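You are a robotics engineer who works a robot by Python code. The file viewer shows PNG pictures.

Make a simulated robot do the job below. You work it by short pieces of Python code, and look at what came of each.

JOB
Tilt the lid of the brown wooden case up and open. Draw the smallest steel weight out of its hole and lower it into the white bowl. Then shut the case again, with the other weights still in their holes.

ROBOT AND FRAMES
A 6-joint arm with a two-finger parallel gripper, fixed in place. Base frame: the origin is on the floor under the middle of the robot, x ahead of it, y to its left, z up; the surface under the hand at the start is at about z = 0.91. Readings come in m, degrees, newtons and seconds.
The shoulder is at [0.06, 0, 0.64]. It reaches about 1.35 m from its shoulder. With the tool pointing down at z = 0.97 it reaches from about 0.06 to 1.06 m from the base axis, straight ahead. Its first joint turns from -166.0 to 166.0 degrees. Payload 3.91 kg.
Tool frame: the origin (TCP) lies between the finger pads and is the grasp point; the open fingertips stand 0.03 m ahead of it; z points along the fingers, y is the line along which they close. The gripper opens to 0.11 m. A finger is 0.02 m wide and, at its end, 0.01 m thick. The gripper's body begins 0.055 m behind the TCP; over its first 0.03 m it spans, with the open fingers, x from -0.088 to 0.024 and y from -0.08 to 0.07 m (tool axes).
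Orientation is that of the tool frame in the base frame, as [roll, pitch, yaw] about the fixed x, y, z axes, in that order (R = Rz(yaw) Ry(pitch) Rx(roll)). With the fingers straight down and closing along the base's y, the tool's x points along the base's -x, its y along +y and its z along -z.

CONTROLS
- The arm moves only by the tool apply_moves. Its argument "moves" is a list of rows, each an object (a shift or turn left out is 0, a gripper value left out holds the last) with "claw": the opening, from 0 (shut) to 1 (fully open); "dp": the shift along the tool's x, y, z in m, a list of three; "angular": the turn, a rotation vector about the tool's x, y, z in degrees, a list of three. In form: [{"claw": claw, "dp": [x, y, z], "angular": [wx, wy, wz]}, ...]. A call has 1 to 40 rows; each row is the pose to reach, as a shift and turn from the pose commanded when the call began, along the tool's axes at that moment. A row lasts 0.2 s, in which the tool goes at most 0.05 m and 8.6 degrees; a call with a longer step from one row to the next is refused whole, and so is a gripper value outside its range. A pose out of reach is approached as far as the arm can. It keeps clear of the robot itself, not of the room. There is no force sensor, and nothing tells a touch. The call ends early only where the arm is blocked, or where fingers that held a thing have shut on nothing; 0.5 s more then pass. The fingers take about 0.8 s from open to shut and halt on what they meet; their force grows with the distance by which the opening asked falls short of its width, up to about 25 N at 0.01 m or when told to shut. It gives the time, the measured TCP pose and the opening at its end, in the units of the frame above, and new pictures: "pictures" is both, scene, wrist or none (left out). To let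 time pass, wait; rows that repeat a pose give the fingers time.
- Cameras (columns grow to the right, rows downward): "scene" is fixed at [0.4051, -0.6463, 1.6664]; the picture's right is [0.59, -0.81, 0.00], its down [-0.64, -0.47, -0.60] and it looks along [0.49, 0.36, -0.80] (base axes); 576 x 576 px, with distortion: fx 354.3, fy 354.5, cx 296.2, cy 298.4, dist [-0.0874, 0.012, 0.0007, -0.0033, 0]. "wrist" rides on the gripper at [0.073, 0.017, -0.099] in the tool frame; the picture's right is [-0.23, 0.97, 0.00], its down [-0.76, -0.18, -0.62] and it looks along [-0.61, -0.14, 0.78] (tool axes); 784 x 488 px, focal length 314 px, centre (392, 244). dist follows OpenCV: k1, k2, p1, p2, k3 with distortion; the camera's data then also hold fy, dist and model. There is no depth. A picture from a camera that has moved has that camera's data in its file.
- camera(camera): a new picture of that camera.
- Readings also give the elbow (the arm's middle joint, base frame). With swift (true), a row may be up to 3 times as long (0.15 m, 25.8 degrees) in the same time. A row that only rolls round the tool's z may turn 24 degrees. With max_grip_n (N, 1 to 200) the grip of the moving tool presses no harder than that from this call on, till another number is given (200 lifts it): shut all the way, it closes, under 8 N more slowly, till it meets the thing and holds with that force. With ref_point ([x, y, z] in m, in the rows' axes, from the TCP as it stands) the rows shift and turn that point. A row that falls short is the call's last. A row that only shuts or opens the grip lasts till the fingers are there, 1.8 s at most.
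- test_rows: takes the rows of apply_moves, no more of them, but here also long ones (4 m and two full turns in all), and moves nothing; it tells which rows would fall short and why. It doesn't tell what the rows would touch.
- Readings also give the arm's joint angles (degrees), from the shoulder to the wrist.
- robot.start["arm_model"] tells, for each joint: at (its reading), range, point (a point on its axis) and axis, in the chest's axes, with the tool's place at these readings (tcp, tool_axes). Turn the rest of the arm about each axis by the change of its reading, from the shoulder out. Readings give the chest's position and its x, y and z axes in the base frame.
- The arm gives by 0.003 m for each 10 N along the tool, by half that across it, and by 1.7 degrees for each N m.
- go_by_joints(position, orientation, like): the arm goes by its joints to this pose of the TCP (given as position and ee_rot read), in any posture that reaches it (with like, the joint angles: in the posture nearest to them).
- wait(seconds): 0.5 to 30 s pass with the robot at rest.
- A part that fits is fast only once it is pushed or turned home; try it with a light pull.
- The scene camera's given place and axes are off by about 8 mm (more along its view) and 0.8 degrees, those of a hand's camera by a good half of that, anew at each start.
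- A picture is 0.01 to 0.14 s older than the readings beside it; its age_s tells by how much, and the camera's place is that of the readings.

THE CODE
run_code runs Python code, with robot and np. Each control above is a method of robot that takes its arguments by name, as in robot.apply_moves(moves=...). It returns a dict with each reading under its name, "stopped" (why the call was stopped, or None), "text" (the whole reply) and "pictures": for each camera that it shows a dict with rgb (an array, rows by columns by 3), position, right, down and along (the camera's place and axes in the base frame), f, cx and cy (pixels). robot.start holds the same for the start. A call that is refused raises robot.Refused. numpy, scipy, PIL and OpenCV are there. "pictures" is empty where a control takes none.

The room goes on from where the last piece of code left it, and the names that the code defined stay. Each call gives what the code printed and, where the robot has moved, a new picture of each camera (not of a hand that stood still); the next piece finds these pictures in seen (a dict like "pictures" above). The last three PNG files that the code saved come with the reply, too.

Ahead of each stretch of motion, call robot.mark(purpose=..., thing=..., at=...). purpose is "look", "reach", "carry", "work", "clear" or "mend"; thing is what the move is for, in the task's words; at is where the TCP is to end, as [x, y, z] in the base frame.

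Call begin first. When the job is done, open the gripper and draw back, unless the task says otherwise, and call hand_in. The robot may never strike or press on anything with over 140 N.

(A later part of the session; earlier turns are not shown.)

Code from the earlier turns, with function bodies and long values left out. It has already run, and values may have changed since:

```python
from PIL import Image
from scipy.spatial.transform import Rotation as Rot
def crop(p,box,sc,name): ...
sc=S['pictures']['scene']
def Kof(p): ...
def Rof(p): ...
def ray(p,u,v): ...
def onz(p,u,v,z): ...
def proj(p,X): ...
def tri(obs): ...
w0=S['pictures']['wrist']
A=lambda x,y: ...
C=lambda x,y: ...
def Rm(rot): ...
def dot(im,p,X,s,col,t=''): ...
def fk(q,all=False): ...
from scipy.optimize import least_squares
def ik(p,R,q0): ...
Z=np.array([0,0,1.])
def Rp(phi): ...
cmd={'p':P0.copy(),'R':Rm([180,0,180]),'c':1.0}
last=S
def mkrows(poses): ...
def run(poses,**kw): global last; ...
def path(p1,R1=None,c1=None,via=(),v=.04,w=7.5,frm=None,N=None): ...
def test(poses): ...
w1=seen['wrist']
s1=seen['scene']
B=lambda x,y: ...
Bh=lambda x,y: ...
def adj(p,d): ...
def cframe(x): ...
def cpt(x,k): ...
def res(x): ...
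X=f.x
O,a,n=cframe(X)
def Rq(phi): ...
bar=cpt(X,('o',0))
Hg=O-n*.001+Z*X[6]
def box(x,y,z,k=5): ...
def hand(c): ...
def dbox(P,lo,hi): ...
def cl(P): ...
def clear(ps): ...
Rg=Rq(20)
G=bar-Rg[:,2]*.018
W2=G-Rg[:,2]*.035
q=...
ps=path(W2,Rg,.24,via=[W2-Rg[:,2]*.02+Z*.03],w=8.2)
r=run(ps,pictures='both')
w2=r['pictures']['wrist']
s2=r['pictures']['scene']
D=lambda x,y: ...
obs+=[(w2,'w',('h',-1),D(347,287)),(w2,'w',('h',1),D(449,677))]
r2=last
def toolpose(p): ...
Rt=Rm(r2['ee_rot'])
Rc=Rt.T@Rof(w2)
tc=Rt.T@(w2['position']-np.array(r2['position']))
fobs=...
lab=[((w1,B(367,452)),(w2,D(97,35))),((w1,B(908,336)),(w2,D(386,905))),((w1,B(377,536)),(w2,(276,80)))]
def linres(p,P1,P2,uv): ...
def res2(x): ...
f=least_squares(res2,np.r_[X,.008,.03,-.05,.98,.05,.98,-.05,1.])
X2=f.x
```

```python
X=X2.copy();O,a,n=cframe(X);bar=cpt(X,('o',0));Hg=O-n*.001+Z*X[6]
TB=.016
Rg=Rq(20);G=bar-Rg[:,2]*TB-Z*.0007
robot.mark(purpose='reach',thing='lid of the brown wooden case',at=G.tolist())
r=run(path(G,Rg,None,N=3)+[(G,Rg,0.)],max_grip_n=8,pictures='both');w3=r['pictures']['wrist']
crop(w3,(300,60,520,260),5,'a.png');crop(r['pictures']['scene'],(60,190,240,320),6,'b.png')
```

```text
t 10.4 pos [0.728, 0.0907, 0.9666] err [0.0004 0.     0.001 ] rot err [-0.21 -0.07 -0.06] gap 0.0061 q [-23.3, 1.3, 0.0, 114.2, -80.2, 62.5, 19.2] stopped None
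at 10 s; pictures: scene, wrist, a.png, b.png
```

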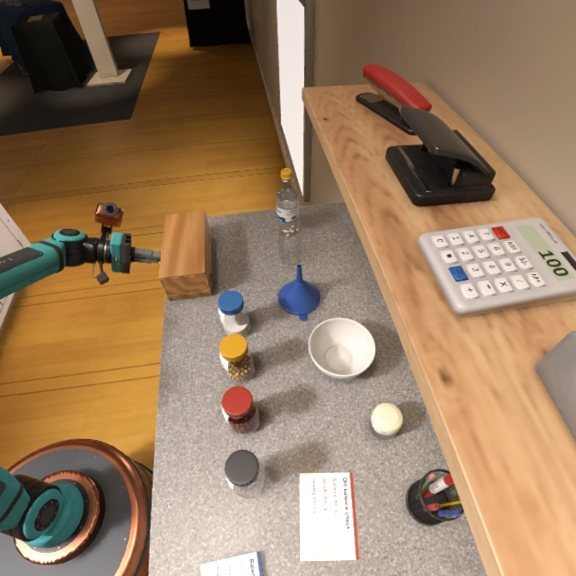

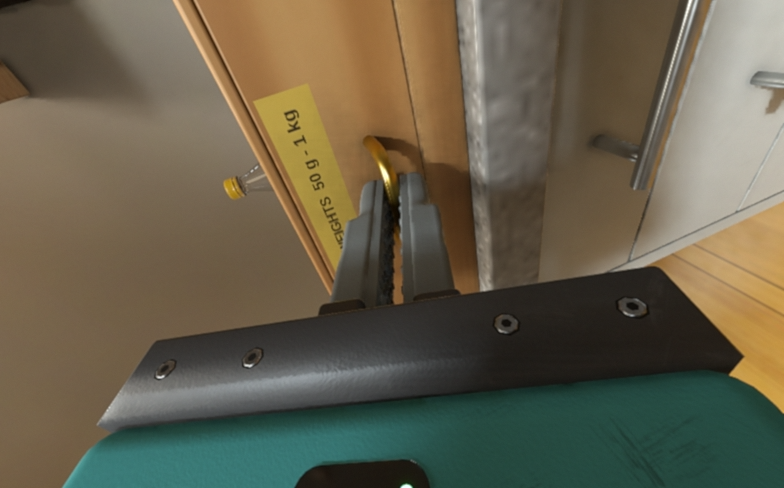

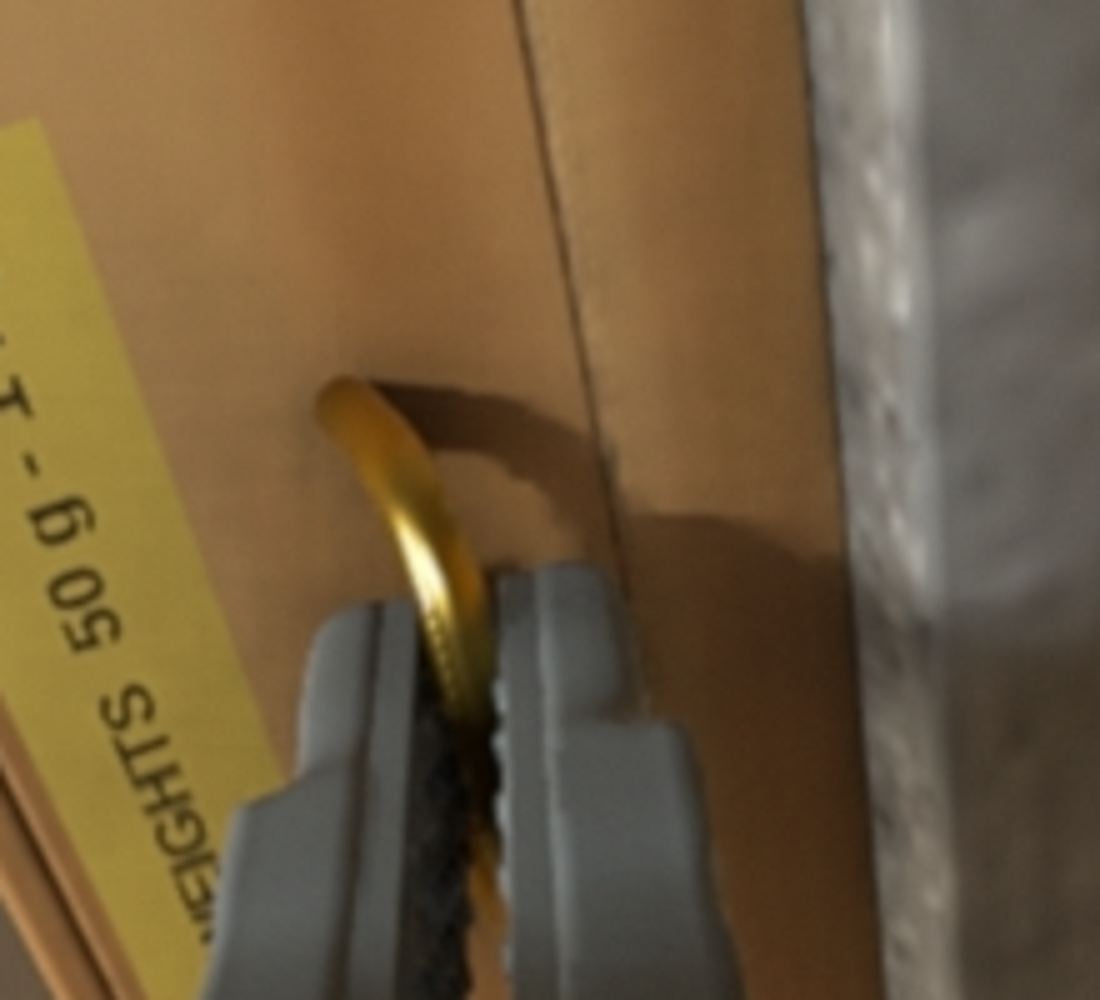

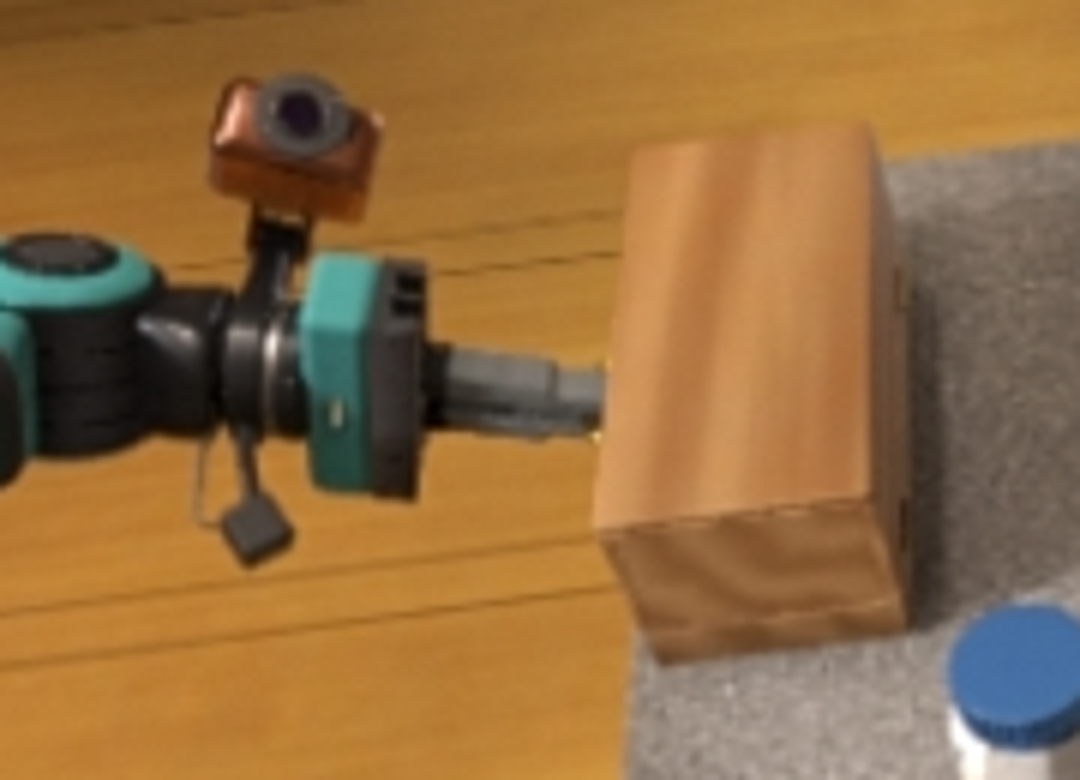

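```python
def arc(th,c=None,ph=None):
    Rr=Rot.from_rotvec(a*np.radians(th)).as_matrix();R=Rq(20+th*.7 if ph is None else ph)
    return (Hg+Rr@(bar-Hg)-R[:,2]*TB-Z*.0007,R,c)
ps=[arc(t) for t in [2,5,9,14,20,26,32,38,44,50,56,62,68,74,80,85,88,90]]
robot.mark(purpose='work',thing='lid of the brown wooden case',at=ps[-1][0].tolist())
r=run(ps,pictures='both');w4=r['pictures']['wrist'];s4=r['pictures']['scene']
crop(w4,(280,0,680,300),3.5,'a.png');crop(s4,(130,150,290,320),6,'b.png')
```

```text
t 14.5 pos [0.8493, -0.0299, 1.0949] err [-0.0017  0.0012  0.0051] rot err [ 0.14 -0.28 -0.36] gap 0.0061 q [1.0, 18.1, 0.0, 64.8, -4.7, 91.5, -46.4] stopped None
at 14 s; pictures: scene, wrist, a.png, b.png
```

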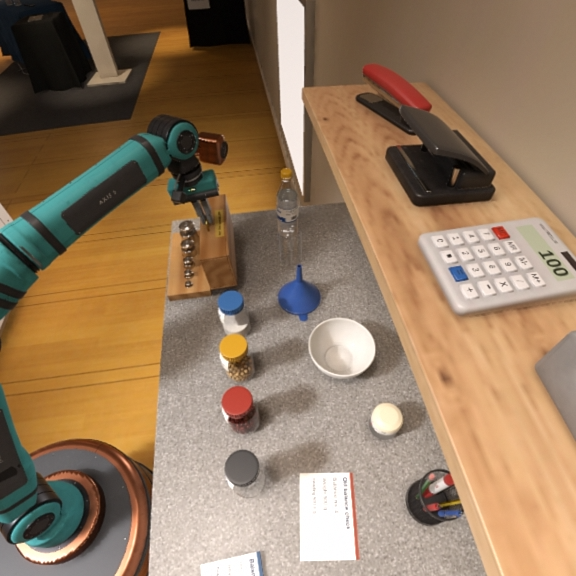

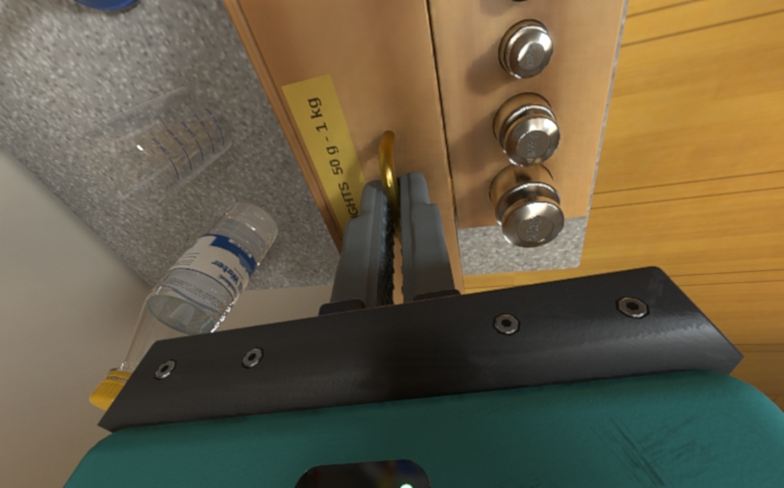

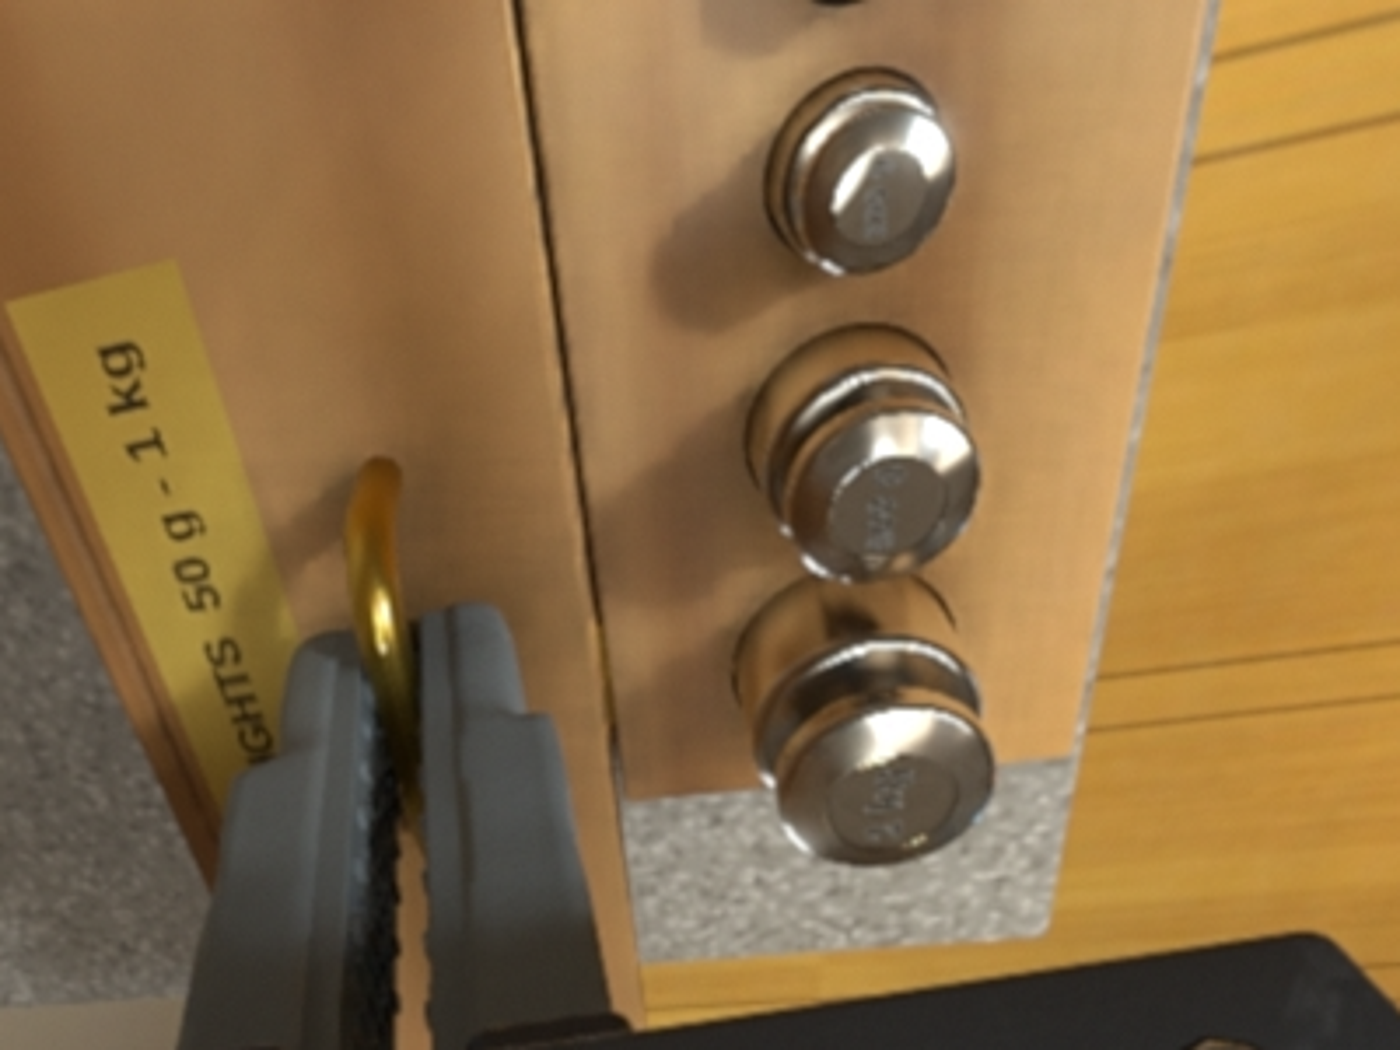

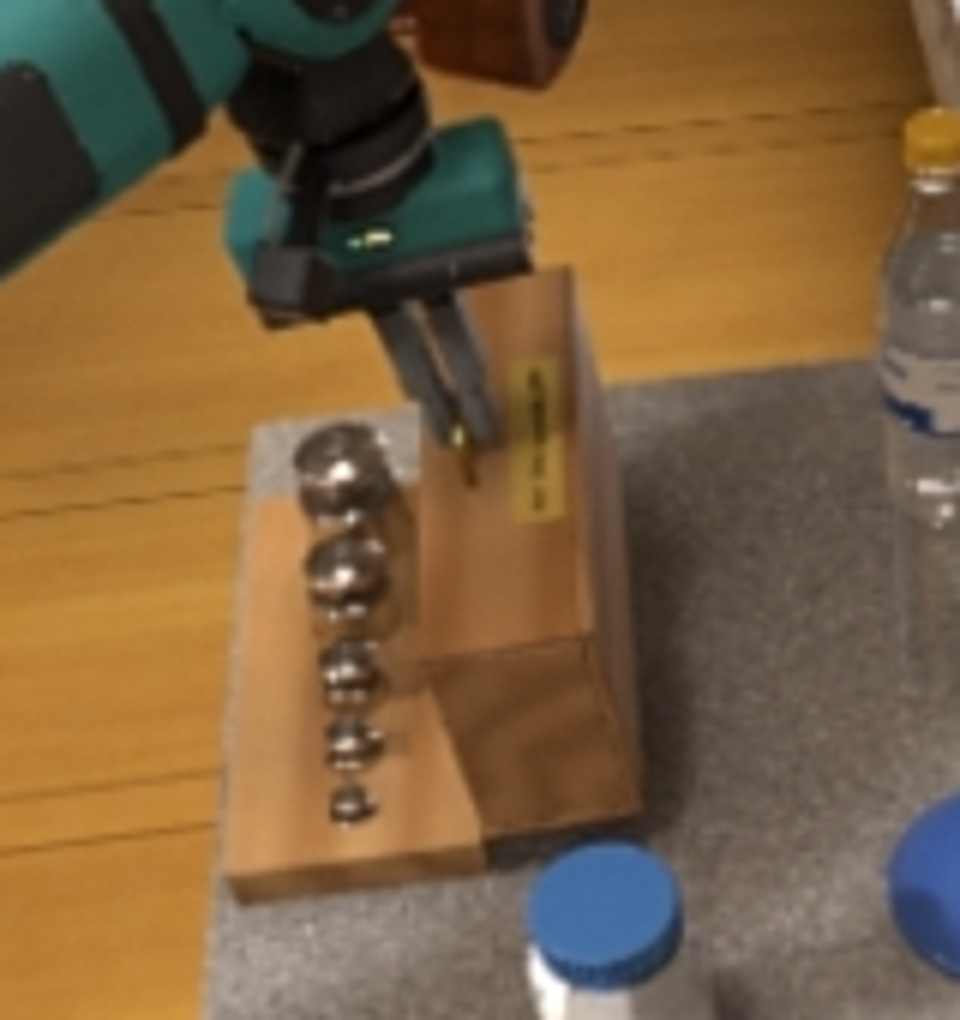

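```python
rr=robot.camera(camera='wrist');print(rr['text']);w4b=rr['pictures']['wrist'];print(w4b['position'],w4['position'])
E=lambda x,y:(280+x/3.5-.5,y/3.5-.5)
Fs=lambda x,y:(130+x/6-.5,150+y/6-.5)
W=lambda p:adj(p,X[17:23]);SC=lambda p:adj(p,X[11:17])
def cw(u,v,z):return O+a*u+n*v+Z*z
def lidpt(P,th,hn,hz):
    h=cw(0,hn,hz);return h+Rot.from_rotvec(a*np.radians(th)).apply(P-h)
lo=[(W(w4),cw(X[25],X[4],X[26]),E(175,260)),(W(w4),cw(X[29],X[4],X[30]),E(6,303)),(W(w4),cpt(X,('h',-1)),E(380,476)),
(SC(s4),cpt(X,(-1,1,'t')),Fs(596,638)),(SC(s4),cpt(X,(-1,1,'s')),Fs(420,662)),(SC(s4),cpt(X,(-1,0,'t')),Fs(643,810)),(SC(s4),cpt(X,(1,1,'t')),Fs(571,266))]
f=least_squares(lambda x:np.concatenate([proj(p,lidpt(P,*x))[0]-uv for p,P,uv in lo]),[90,0,.938]);print(f.x,f.fun.round(1))
print('base corner',proj(SC(s4),cpt(X,(-1,1,'b'))),Fs(240,905),proj(SC(s4),cpt(X,(-1,0,'b'))),Fs(486,869))
print('far front top corner of base',cl(onz(W(w4),*E(1068,756),X[6])),cl(onz(W(w4),*E(1205,0),X[6])))
```

```text
taken
[ 0.7776 -0.0627  1.1888] [ 0.7776 -0.0627  1.1888]
[88.6013 -0.0051  0.9371] [ 0.1 -0.6  0.4 -0.6  0.4  1.   1.3 -1.3  1.5 -1.3  0.7 -0.2  1.7  0.1]
base corner [[169.3831 300.4225]] (169.5, 300.33333333333337) [[211.0768 295.0932]] (210.5, 294.33333333333337)
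far front top corner of base [[0.1231 0.1074 0.9376]] [[-0.0366  0.108   0.9376]]
at 14 s; pictures: none, as the robot has not moved
```

```python
Hg=cw(0,-.0045,X[6])
ps=[arc(90.5,.13,85),arc(92.5,.21,87),arc(94.5,.29,89),arc(96.5,.37,90.5),arc(98.5,.45,92)]
print([cl(p[0]) for p in ps],cl(np.array(last['position'])))
robot.mark(purpose='work',thing='lid of the brown wooden case',at=ps[-1][0].tolist())
r=run(ps,pictures='both');w5=r['pictures']['wrist'];s5=r['pictures']['scene']
crop(w5,(240,0,640,300),3.5,'a.png');crop(s5,(130,150,290,320),6,'b.png')
```

```text
[array([[ 0.    , -0.0276,  1.0932]]), array([[ 0.    , -0.033 ,  1.0923]]), array([[ 0.    , -0.0384,  1.0912]]), array([[ 0.    , -0.0437,  1.0899]]), array([[ 0.    , -0.0488,  1.0885]])] [[-0.0003 -0.0202  1.0949]]
t 16.7 pos [0.8687, -0.0487, 1.0899] err [-0.0012  0.0011  0.0014] rot err [-0.07 -0.07  0.14] gap 0.0495 q [3.8, 23.1, 0.0, 57.8, 1.3, 100.1, -49.0] stopped None
at 17 s; pictures: scene, wrist, a.png, b.png
```

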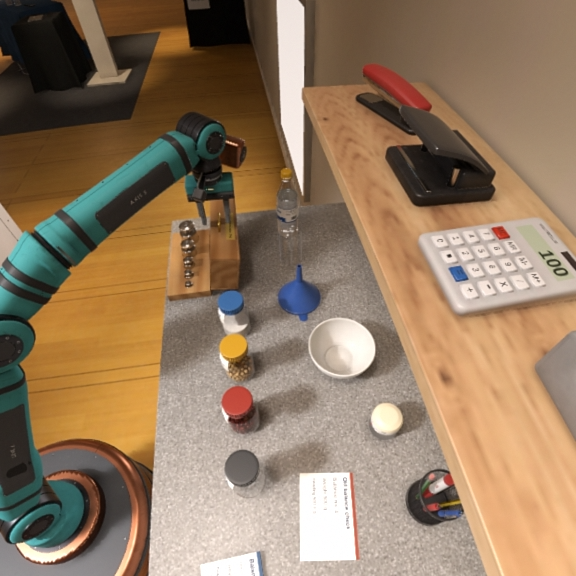

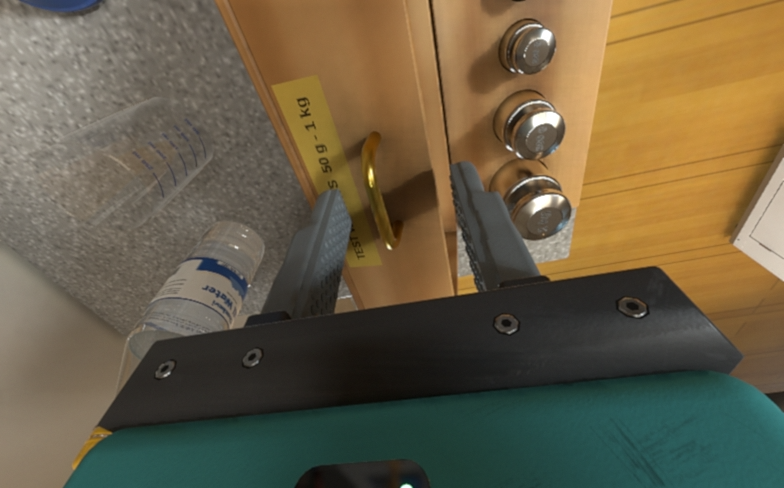

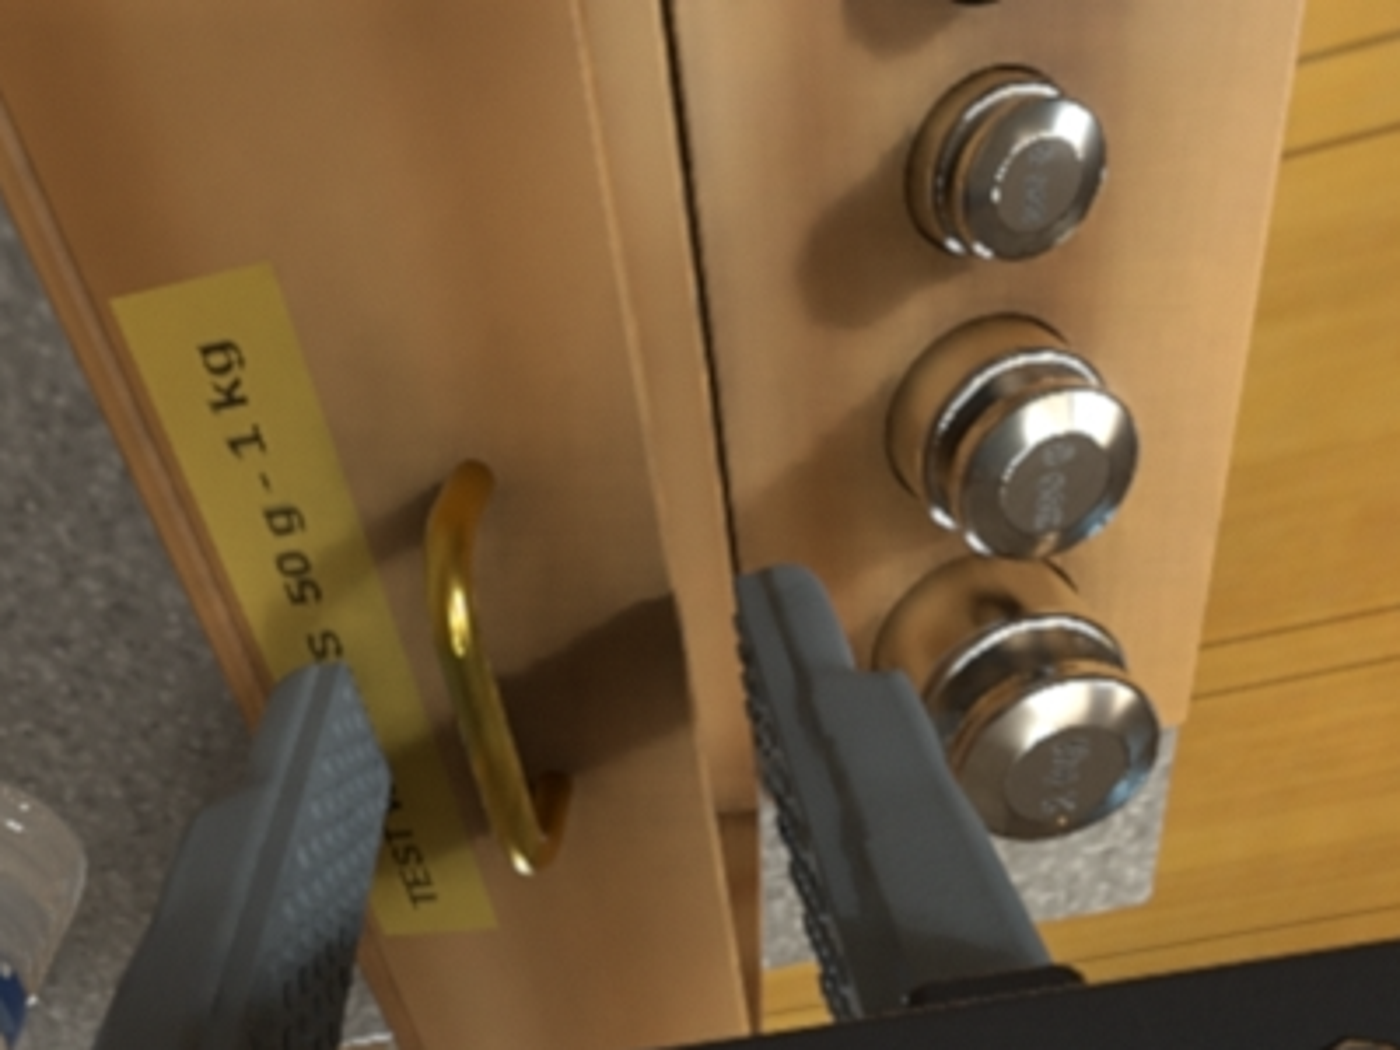

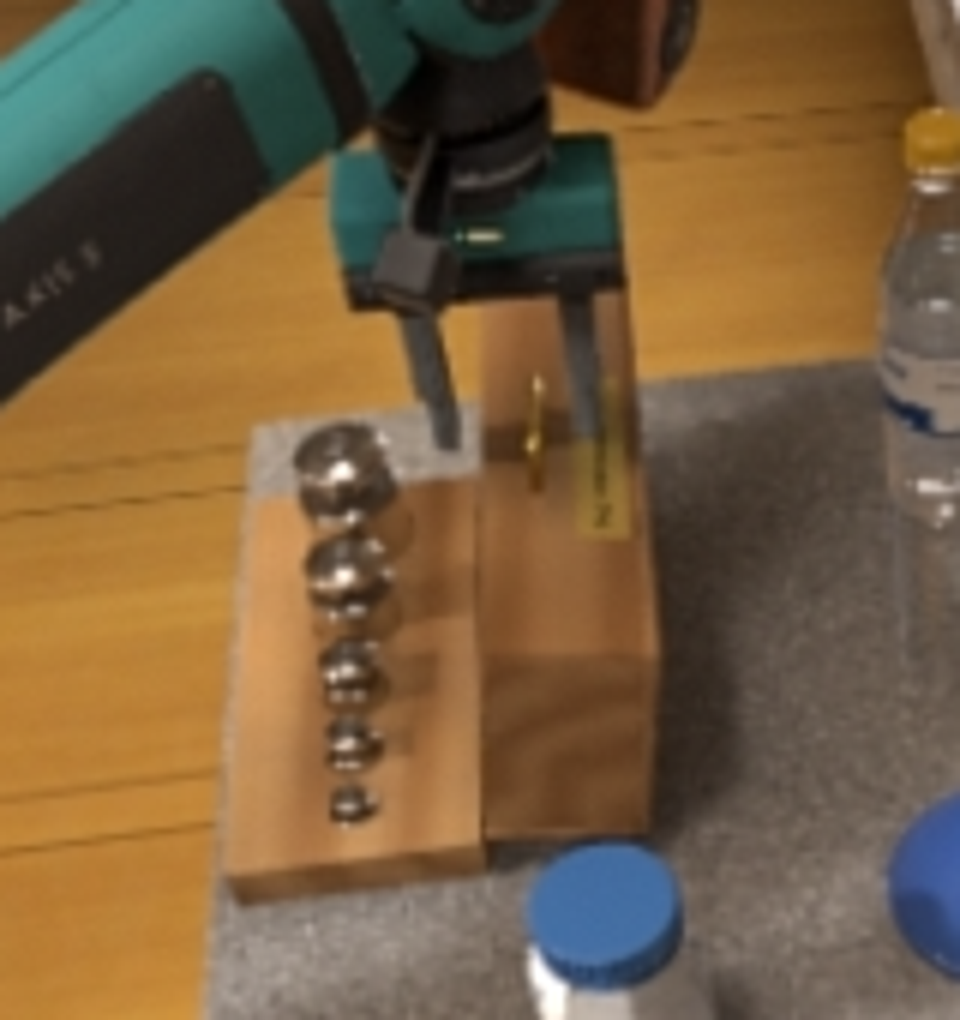

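```python
E5=lambda x,y:(240+x/3.5-.5,y/3.5-.5)
lo=[(W(w5),cw(X[25],X[4],X[26]),E5(271,261)),(W(w5),cw(X[29],X[4],X[30]),E5(110,298)),(W(w5),cw(X[27],X[4],X[28]),E5(497,927)),(W(w5),cpt(X,('h',-1)),E5(471,480)),(W(w5),cpt(X,('h',1)),E5(555,786)),
(SC(s5),cpt(X,(-1,1,'t')),Fs(659,657)),(SC(s5),cpt(X,(-1,1,'s')),Fs(480,656)),(SC(s5),cpt(X,(-1,0,'t')),Fs(648,833))]
f=least_squares(lambda x:np.concatenate([proj(p,lidpt(P,*x))[0]-uv for p,P,uv in lo]),[100,0,.938]);print(f.x,f.fun.round(1));LO=f.x
barO=lidpt(bar,*LO);print('bar open',cl(barO))
for z in (.945,.95,.955,.96):print(z,cl(onz(SC(s5),*Fs(348,800),z)),cl(onz(SC(s5),*Fs(349,740),z)))
for nm,o in dict(g200=[(SC(s5),*Fs(347,668)),(W(w5),*E5(1038,182)),(W(w4),*E(872,198))],g500=[(SC(s5),*Fs(345,562)),(W(w5),*E5(1053,485)),(W(w4),*E(885,510))],g1000=[(SC(s5),*Fs(339,456)),(W(w5),*E5(1064,775)),(W(w4),*E(892,800))]).items():
    P,e=tri(o);print(nm,cl(P),e)
print('hole200',cl(onz(W(w5),*E5(905,180),X[6])),cl(onz(W(w5),*E5(1005,63),X[6])),'front edge',cl(onz(W(w5),*E5(1185,722),X[6])),cl(onz(W(w5),*E5(1305,0),X[6])),'back',cl(onz(W(w5),*E5(672,0),X[6])))
```

```text
[101.7485  -0.0055   0.9369] [-0.2  0.1  1.1  0.   0.4  0.1  0.4  0.5 -0.2  0.   2.5 -0.4  3.2 -1.   0.8 -0.3]
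bar open [[ 0.     -0.0578  1.0706]]
0.945 [[-0.0969  0.0566  0.945 ]] [[-0.0605  0.0572  0.945 ]]
0.95 [[-0.1014  0.0553  0.95  ]] [[-0.0652  0.0559  0.95  ]]
0.955 [[-0.1059  0.054   0.955 ]] [[-0.0699  0.0545  0.955 ]]
0.96 [[-0.1104  0.0527  0.96  ]] [[-0.0747  0.0532  0.96  ]]
g200 [[-0.0214  0.0548  0.9519]] [0.0027, 0.0003, 0.0025]
g500 [[0.0308 0.054  0.9702]] [0.0017, 0.0007, 0.0012]
g1000 [[0.0985 0.0569 0.9789]] [0.0018, 0.0002, 0.0017]
hole200 [[-0.025   0.0341  0.9376]] [[-0.04    0.053   0.9376]] front edge [[0.1222 0.1065 0.9376]] [[-0.037   0.1069  0.9376]] back [[-0.0635 -0.0068  0.9376]]
at 17 s; pictures: none, as the robot has not moved
```

```python
def intool(s,w):
    t,R=toolpose(w);q=SC(s);q['position']=R.T@(q['position']-t)
    for k in('right','down','along'):q[k]=R.T@q[k]
    return q
views=[intool(s,w) for s,w in[(sc,w0),(s1,w1),(s2,w2),(s4,w4),(s5,w5)]]
tiles=[]
for v in views:
    c=proj(v,[-.08,-.04,-.11])[0];h=70 if v is views[0] else 35
    bx=(int(c[0]-h),int(c[1]-h),int(c[0]-h)+2*h,int(c[1]-h)+2*h);print(bx)
    tiles.append(np.array(Image.fromarray(np.asarray(v['rgb']).astype(np.uint8)).crop(bx).resize((490,490),Image.BICUBIC)))
tiles.append(tiles[0]*0)
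Image.fromarray(np.vstack([np.hstack(tiles[:3]),np.hstack(tiles[3:])])).save('a.png')
t,R=toolpose(w5)
for uv in[(99,426),(155,341),(660,267),(742,358)]:
    o,d=ray(W(w5),*uv);o=R.T@(o-t);d=R.T@d;print(o+d*(.02-o[0])/d[0],o+d*(-.055-o[2])/d[2])
```

```text
(238, 344, 378, 484)
(75, 167, 145, 237)
(65, 183, 135, 253)
(173, 119, 243, 189)
(191, 121, 261, 191)
[ 0.02   -0.0591 -0.0735] [-0.0179 -0.1114 -0.055 ]
[ 0.02   -0.0596 -0.0534] [ 0.0218 -0.0571 -0.055 ]
[ 0.02    0.0571 -0.054 ] [ 0.0212  0.0562 -0.055 ]
[ 0.02    0.0565 -0.0737] [-0.0187  0.0863 -0.055 ]
at 17 s; pictures: a.png
```

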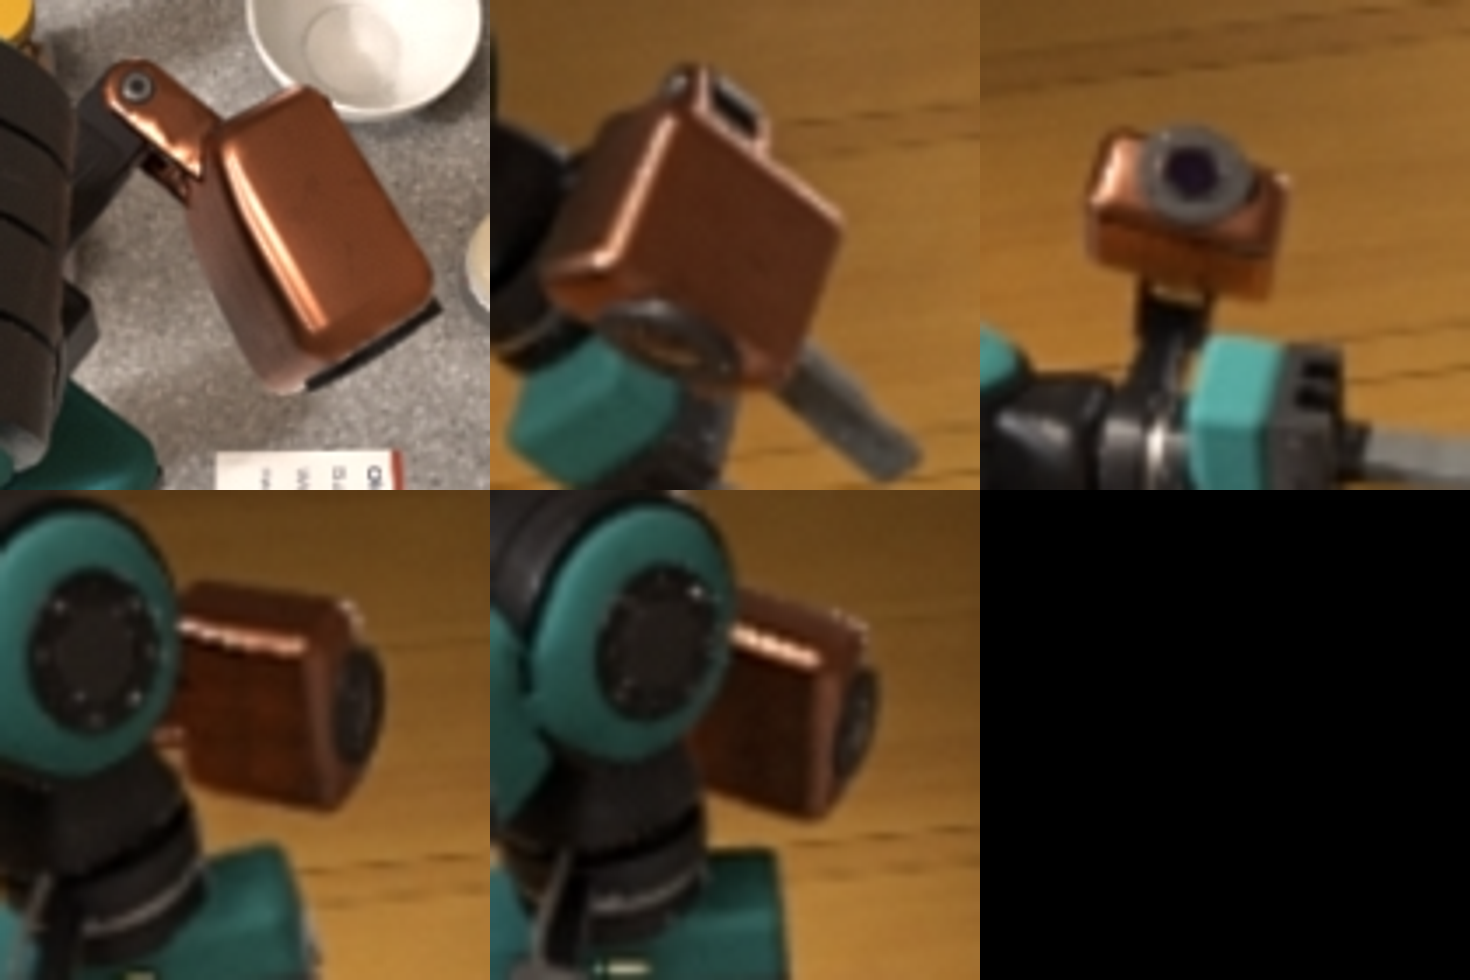

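```python
T0=lambda x,y:(238+x/3.5-.5,344+y/3.5-.5)
T1=lambda x,y:(75+(x-490)/7-.5,167+y/7-.5)
T2=lambda x,y:(65+(x-980)/7-.5,183+y/7-.5)
T3=lambda x,y:(173+x/7-.5,119+(y-490)/7-.5)
T4=lambda x,y:(191+(x-490)/7-.5,121+(y-490)/7-.5)
print('lens',tri([(views[1],*T1(668,345)),(views[2],*T2(1190,175)),(views[3],*T3(362,705)),(views[4],*T4(860,722)),(views[0],*T0(373,350))]))
print('low inner corner',tri([(views[2],*T2(1280,240)),(views[3],*T3(333,812)),(views[4],*T4(817,820)),(views[0],*T0(285,392))]))
print('low outer corner',tri([(views[1],*T1(788,385)),(views[2],*T2(1288,175))]))
print('low outer rear corner',tri([(views[1],*T1(845,222)),(views[2],*T2(1283,250))]))
```

```text
lens (array([-0.0717, -0.0833, -0.1193]), [0.0027, 0.0017, 0.0014, 0.0017, 0.0026])
low inner corner (array([-0.0606, -0.0652, -0.0876]), [0.0021, 0.0026, 0.0019, 0.003])
low outer corner (array([-0.0836, -0.0814, -0.088 ]), [0.0006, 0.0006])
low outer rear corner (array([-0.1037, -0.0262, -0.0955]), [0.0, 0.0])
at 17 s; pictures: none, as the robot has not moved
```

```python
def hand(c):
    g=c*.055
    return np.vstack([box((-.01,.01),(g,g+.01),(0,.03)),box((-.01,.01),(-g-.01,-g),(0,.03)),box((-.012,.012),(g,g+.016),(-.055,0)),box((-.012,.012),(-g-.016,-g),(-.055,0)),
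      box((-.024,.024),(-.062,.062),(-.11,-.055),12),box((-.105,-.06),(-.083,-.015),(-.16,-.083),8),box((.06,.115),(-.005,.045),(-.135,-.085))])
def clear2(ps,th=None,pr=True):
    th=LO[0] if th is None else th;m=1
    for p,R,c in ps:
        Pw=p+hand(cmd['c'] if c is None else c)@R.T;P=cl(Pw);L=cl(lidpt(Pw,-th,LO[1],LO[2]))
        d=[dbox(L,(-.124,0,.9376),(.124,.113,1.008)),dbox(L,(-.028,.113,.9575),(.028,.139,.964)),dbox(P,(-.29,-.10,.91),(-.21,-.01,1.03)),dbox(P,(-.078,.03,.91),(.12,.08,.955))]
        m=min(m,*d)
        if pr:print(cl(p)[0],'lid,handle,salt,weights',np.round(d,3))
    return m
Rw=Rot.from_rotvec(Z*np.radians(12)).as_matrix()@Rq(90)
W3=cw(-.10,.053,1.003)
ps=path(W3,Rw,.36,via=[cw(-.03,-.049,1.135),cw(-.10,.055,1.15),cw(-.10,.055,1.08)],v=.026)
if clear2(ps)>.012:
    robot.mark(purpose='reach',thing='smallest steel weight',at=W3.tolist())
    r=run(ps,pictures='both');w6=r['pictures']['wrist'];s6=r['pictures']['scene']
    crop(w6,(300,60,520,260),5,'a.png');crop(s6,(130,170,290,340),6,'b.png')
```

```text
[-0.0153 -0.0426  1.1061] lid,handle,salt,weights [0.027 0.005 0.18  0.128]
[-0.0319 -0.0287  1.1174] lid,handle,salt,weights [0.038 0.012 0.177 0.135]
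[-0.0483 -0.0115  1.1228] lid,handle,salt,weights [0.04  0.023 0.164 0.139]
[-0.0641  0.0071  1.122 ] lid,handle,salt,weights [0.039 0.043 0.151 0.137]
[-0.0784  0.0251  1.1139] lid,handle,salt,weights [0.038 0.063 0.136 0.129]
[-0.0893  0.0396  1.0976] lid,handle,salt,weights [0.04  0.077 0.122 0.113]
[-0.0958  0.0484  1.0759] lid,handle,salt,weights [0.044 0.08  0.113 0.091]
[-0.0988  0.0523  1.0519] lid,handle,salt,weights [0.043 0.07  0.11  0.067]
[-0.0999  0.0534  1.0275] lid,handle,salt,weights [0.035 0.052 0.09  0.043]
[-0.1    0.053  1.003] lid,handle,salt,weights [0.018 0.041 0.067 0.019]
at 17 s; pictures: none, as the robot has not moved
```

```python
ps=path(W3,Rw,.36,via=[cw(-.01,-.055,1.125),cw(-.04,-.055,1.14),cw(-.10,.065,1.14),cw(-.10,.055,1.08)],v=.026)
if clear2(ps)>.009:
    robot.mark(purpose='reach',thing='smallest steel weight',at=W3.tolist())
    r=run(ps,pictures='both');w6=r['pictures']['wrist'];s6=r['pictures']['scene']
    crop(w6,(300,60,520,260),5,'a.png');crop(s6,(130,170,290,340),6,'b.png')
```

```text
[-0.0116 -0.0493  1.1105] lid,handle,salt,weights [0.029 0.013 0.185 0.134]
[-0.0295 -0.0373  1.1229] lid,handle,salt,weights [0.044 0.019 0.181 0.143]
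[-0.0467 -0.0191  1.1261] lid,handle,salt,weights [0.044 0.023 0.166 0.143]
[-0.0622  0.0007  1.1232] lid,handle,salt,weights [0.04  0.037 0.153 0.139]
[-0.0759  0.02    1.1145] lid,handle,salt,weights [0.036 0.057 0.138 0.13 ]
[-0.0871  0.0367  1.0993] lid,handle,salt,weights [0.038 0.074 0.124 0.115]
[-0.0947  0.0478  1.078 ] lid,handle,salt,weights [0.044 0.081 0.114 0.093]
[-0.0985  0.0528  1.0536] lid,handle,salt,weights [0.044 0.071 0.111 0.069]
[-0.0998  0.0537  1.0283] lid,handle,salt,weights [0.035 0.053 0.091 0.044]
[-0.1    0.053  1.003] lid,handle,salt,weights [0.018 0.041 0.067 0.019]
t 19.2 pos [0.724, -0.0483, 1.0034] err [-0.0032  0.0011  0.0004] rot err [-0.28 -0.06 -0.06] gap 0.0404 q [4.0, 6.5, 0.0, 89.6, -0.3, 83.6, -61.3] stopped None
at 19 s; pictures: scene, wrist, a.png, b.png
```

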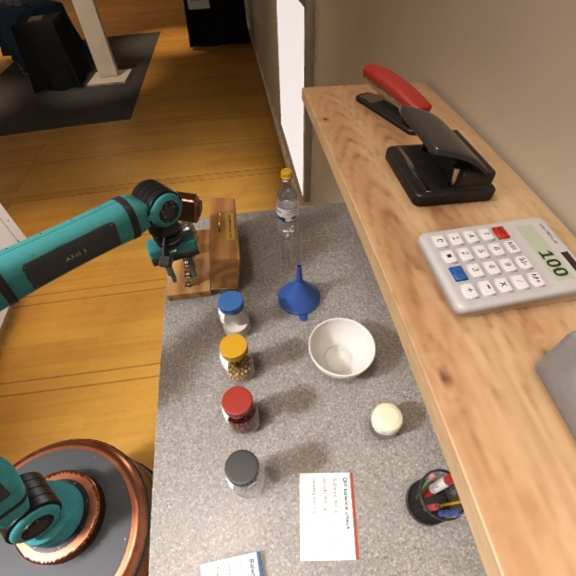

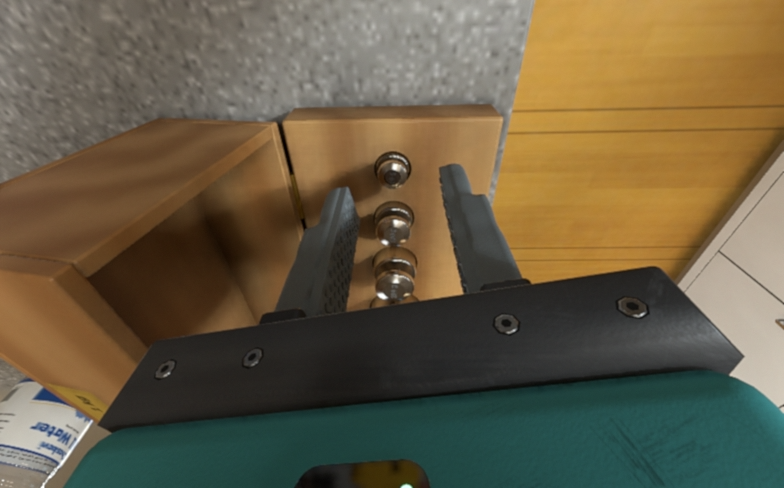

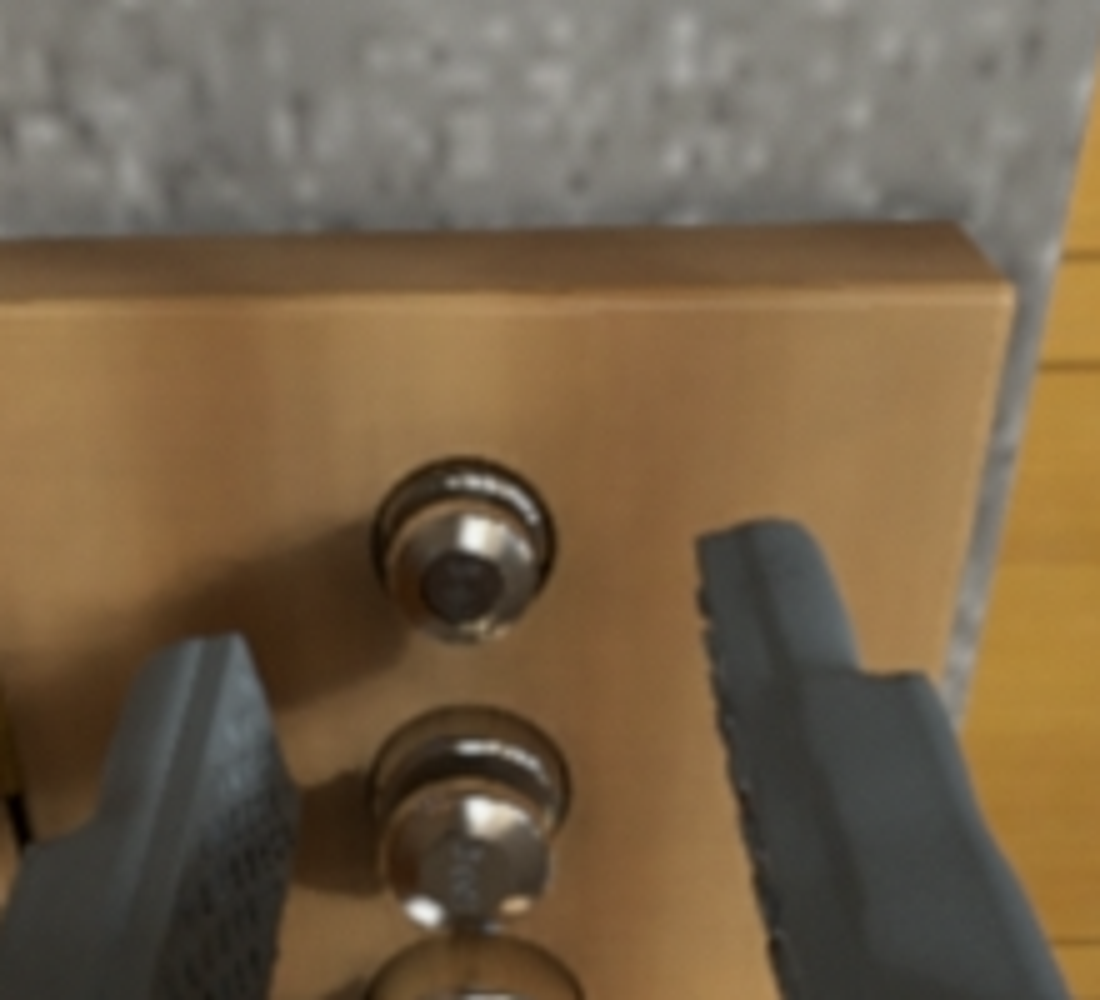

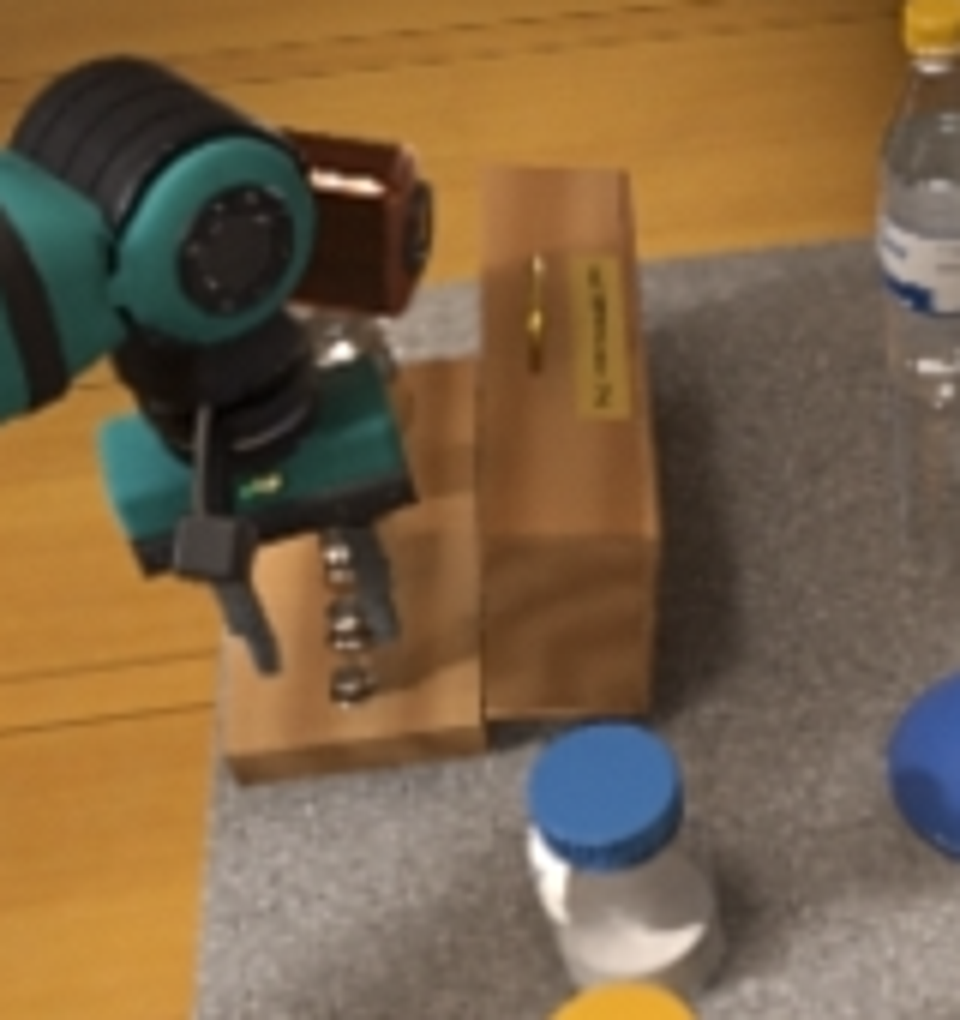

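```python
crop(w6,(260,90,340,150),10,'a.png');crop(w6,(362,140,422,200),14,'b.png')
p=W(w6)
for z in (.934,.9376,.941):
    print(z,'top corners',cl(onz(p,*D(1013,289),z)),cl(onz(p,282,121.5,z)),'bottom',cl(onz(p,*D(956,221),z-.0248)),cl(onz(p,294,108,z-.0248)))
    pts=np.array([cl(onz(p,*D(*q),z))[0] for q in[(371,548),(463,455),(557,545),(396,482),(531,481)]])
    f=least_squares(lambda x:np.linalg.norm(pts[:,:2]-x[:2],axis=1)-x[2],[-.1,.05,.01]);print(' hole',f.x)
for z in (.945,.95,.955):print(z,'top',cl(onz(p,*D(462,587),z)),'knob sides',cl(onz(p,*D(386,572),z-.003)),cl(onz(p,*D(540,570),z-.003)))
print('tcp',cl(np.array(last['position'])))
t,R=toolpose(w6);print(proj(p,[t+R@np.array([X[23],s*.0202,X[24]]) for s in(-1,1)]),D(238,633),D(697,538))
print('200g',[ (cl(P),e) for P,e in [tri([(W(w5),*E5(1038,182)),(p,395,291)])]])
```

```text
0.934 top corners [[-0.1228  0.1088  0.934 ]] [[-0.123  -0.0062  0.934 ]] bottom [[-0.1231  0.1089  0.9092]] [[-0.123  -0.0061  0.9092]]
 hole [-0.0954  0.0511  0.0108]
0.9376 top corners [[-0.1239  0.1076  0.9376]] [[-0.1241 -0.005   0.9376]] bottom [[-0.124   0.1078  0.9128]] [[-0.124  -0.005   0.9128]]
 hole [-0.0971  0.0512  0.0105]
0.941 top corners [[-0.125   0.1065  0.941 ]] [[-0.1252 -0.0038  0.941 ]] bottom [[-0.1249  0.1068  0.9162]] [[-0.1249 -0.0039  0.9162]]
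 hole [-0.0987  0.0512  0.0103]
0.945 top [[-0.0956  0.051   0.945 ]] knob sides [[-0.0961  0.0425  0.942 ]] [[-0.096   0.0596  0.942 ]]
0.95 top [[-0.0981  0.051   0.95  ]] knob sides [[-0.0985  0.0428  0.947 ]] [[-0.0984  0.0594  0.947 ]]
0.955 top [[-0.1006  0.0511  0.955 ]] knob sides [[-0.101   0.0432  0.952 ]] [[-0.1009  0.0592  0.952 ]]
tcp [[-0.1014  0.056   1.0034]]
[[348.4267 186.1539]
 [437.1843 167.3611]] (347.1, 186.1) (438.9, 167.1)
200g [(array([[-0.0237,  0.051 ,  0.9625]]), [0.0006, 0.0006])]
at 19 s; pictures: a.png, b.png
```

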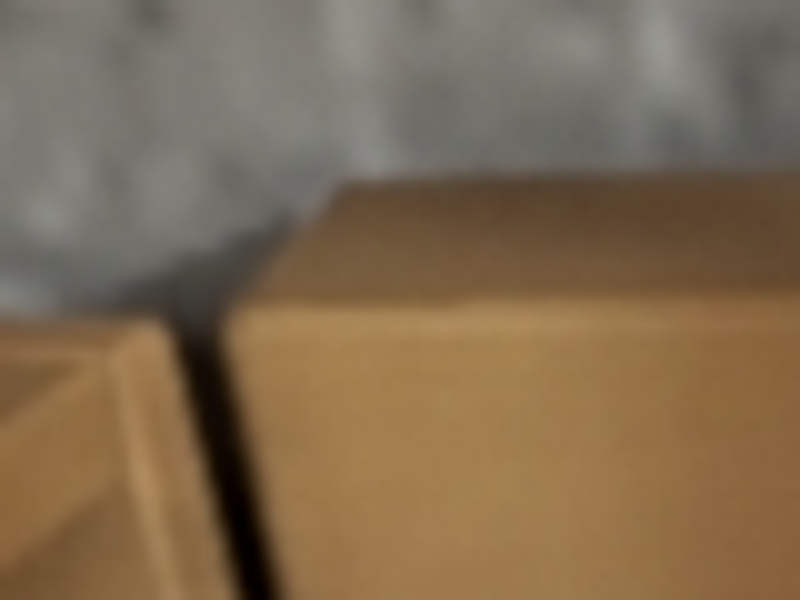

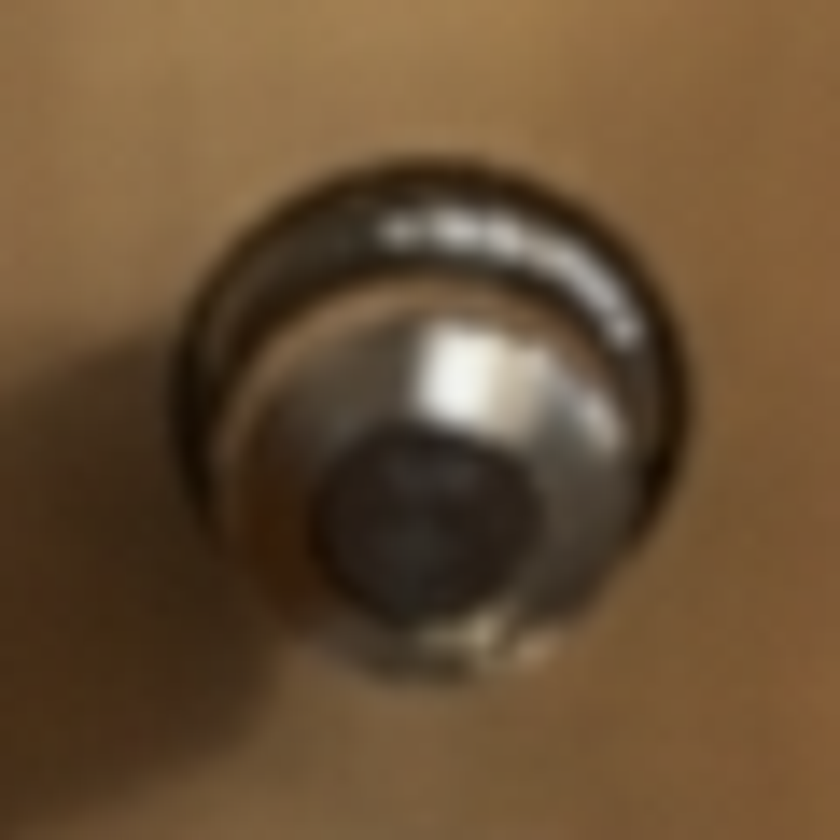

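```python
off=np.array(last['position'])-cmd['p']
GW=cw(-.0971,.0511,.9672)
ps=path(GW-off,Rw,.30,via=[GW-off+Z*.018],N=4);clear2(ps)
robot.mark(purpose='reach',thing='smallest steel weight',at=GW.tolist())
r=run(ps,pictures='both');w7=r['pictures']['wrist'];s7=r['pictures']['scene']
crop(w7,(320,110,470,250),7,'a.png');crop(s7,(130,170,290,340),6,'b.png');print(cl(np.array(last['position'])))
```

```text
[-0.0981  0.0509  0.9942] lid,handle,salt,weights [0.015 0.037 0.059 0.011]
[-0.0968  0.0494  0.9852] lid,handle,salt,weights [0.011 0.034 0.051 0.004]
[-0.0959  0.0484  0.976 ] lid,handle,salt,weights [0.008 0.031 0.043 0.004]
[-0.0957  0.0481  0.9668] lid,handle,salt,weights [0.006 0.029 0.037 0.004]
t 20.6 pos [0.7328, -0.0497, 0.968] err [-0.0009  0.      0.0012] rot err [-0.17  0.11  0.14] gap 0.0347 q [4.1, 7.5, 0.0, 92.1, -0.3, 80.3, -61.5] stopped None
[[-0.0963  0.0488  0.968 ]]
at 21 s; pictures: scene, wrist, a.png, b.png
```

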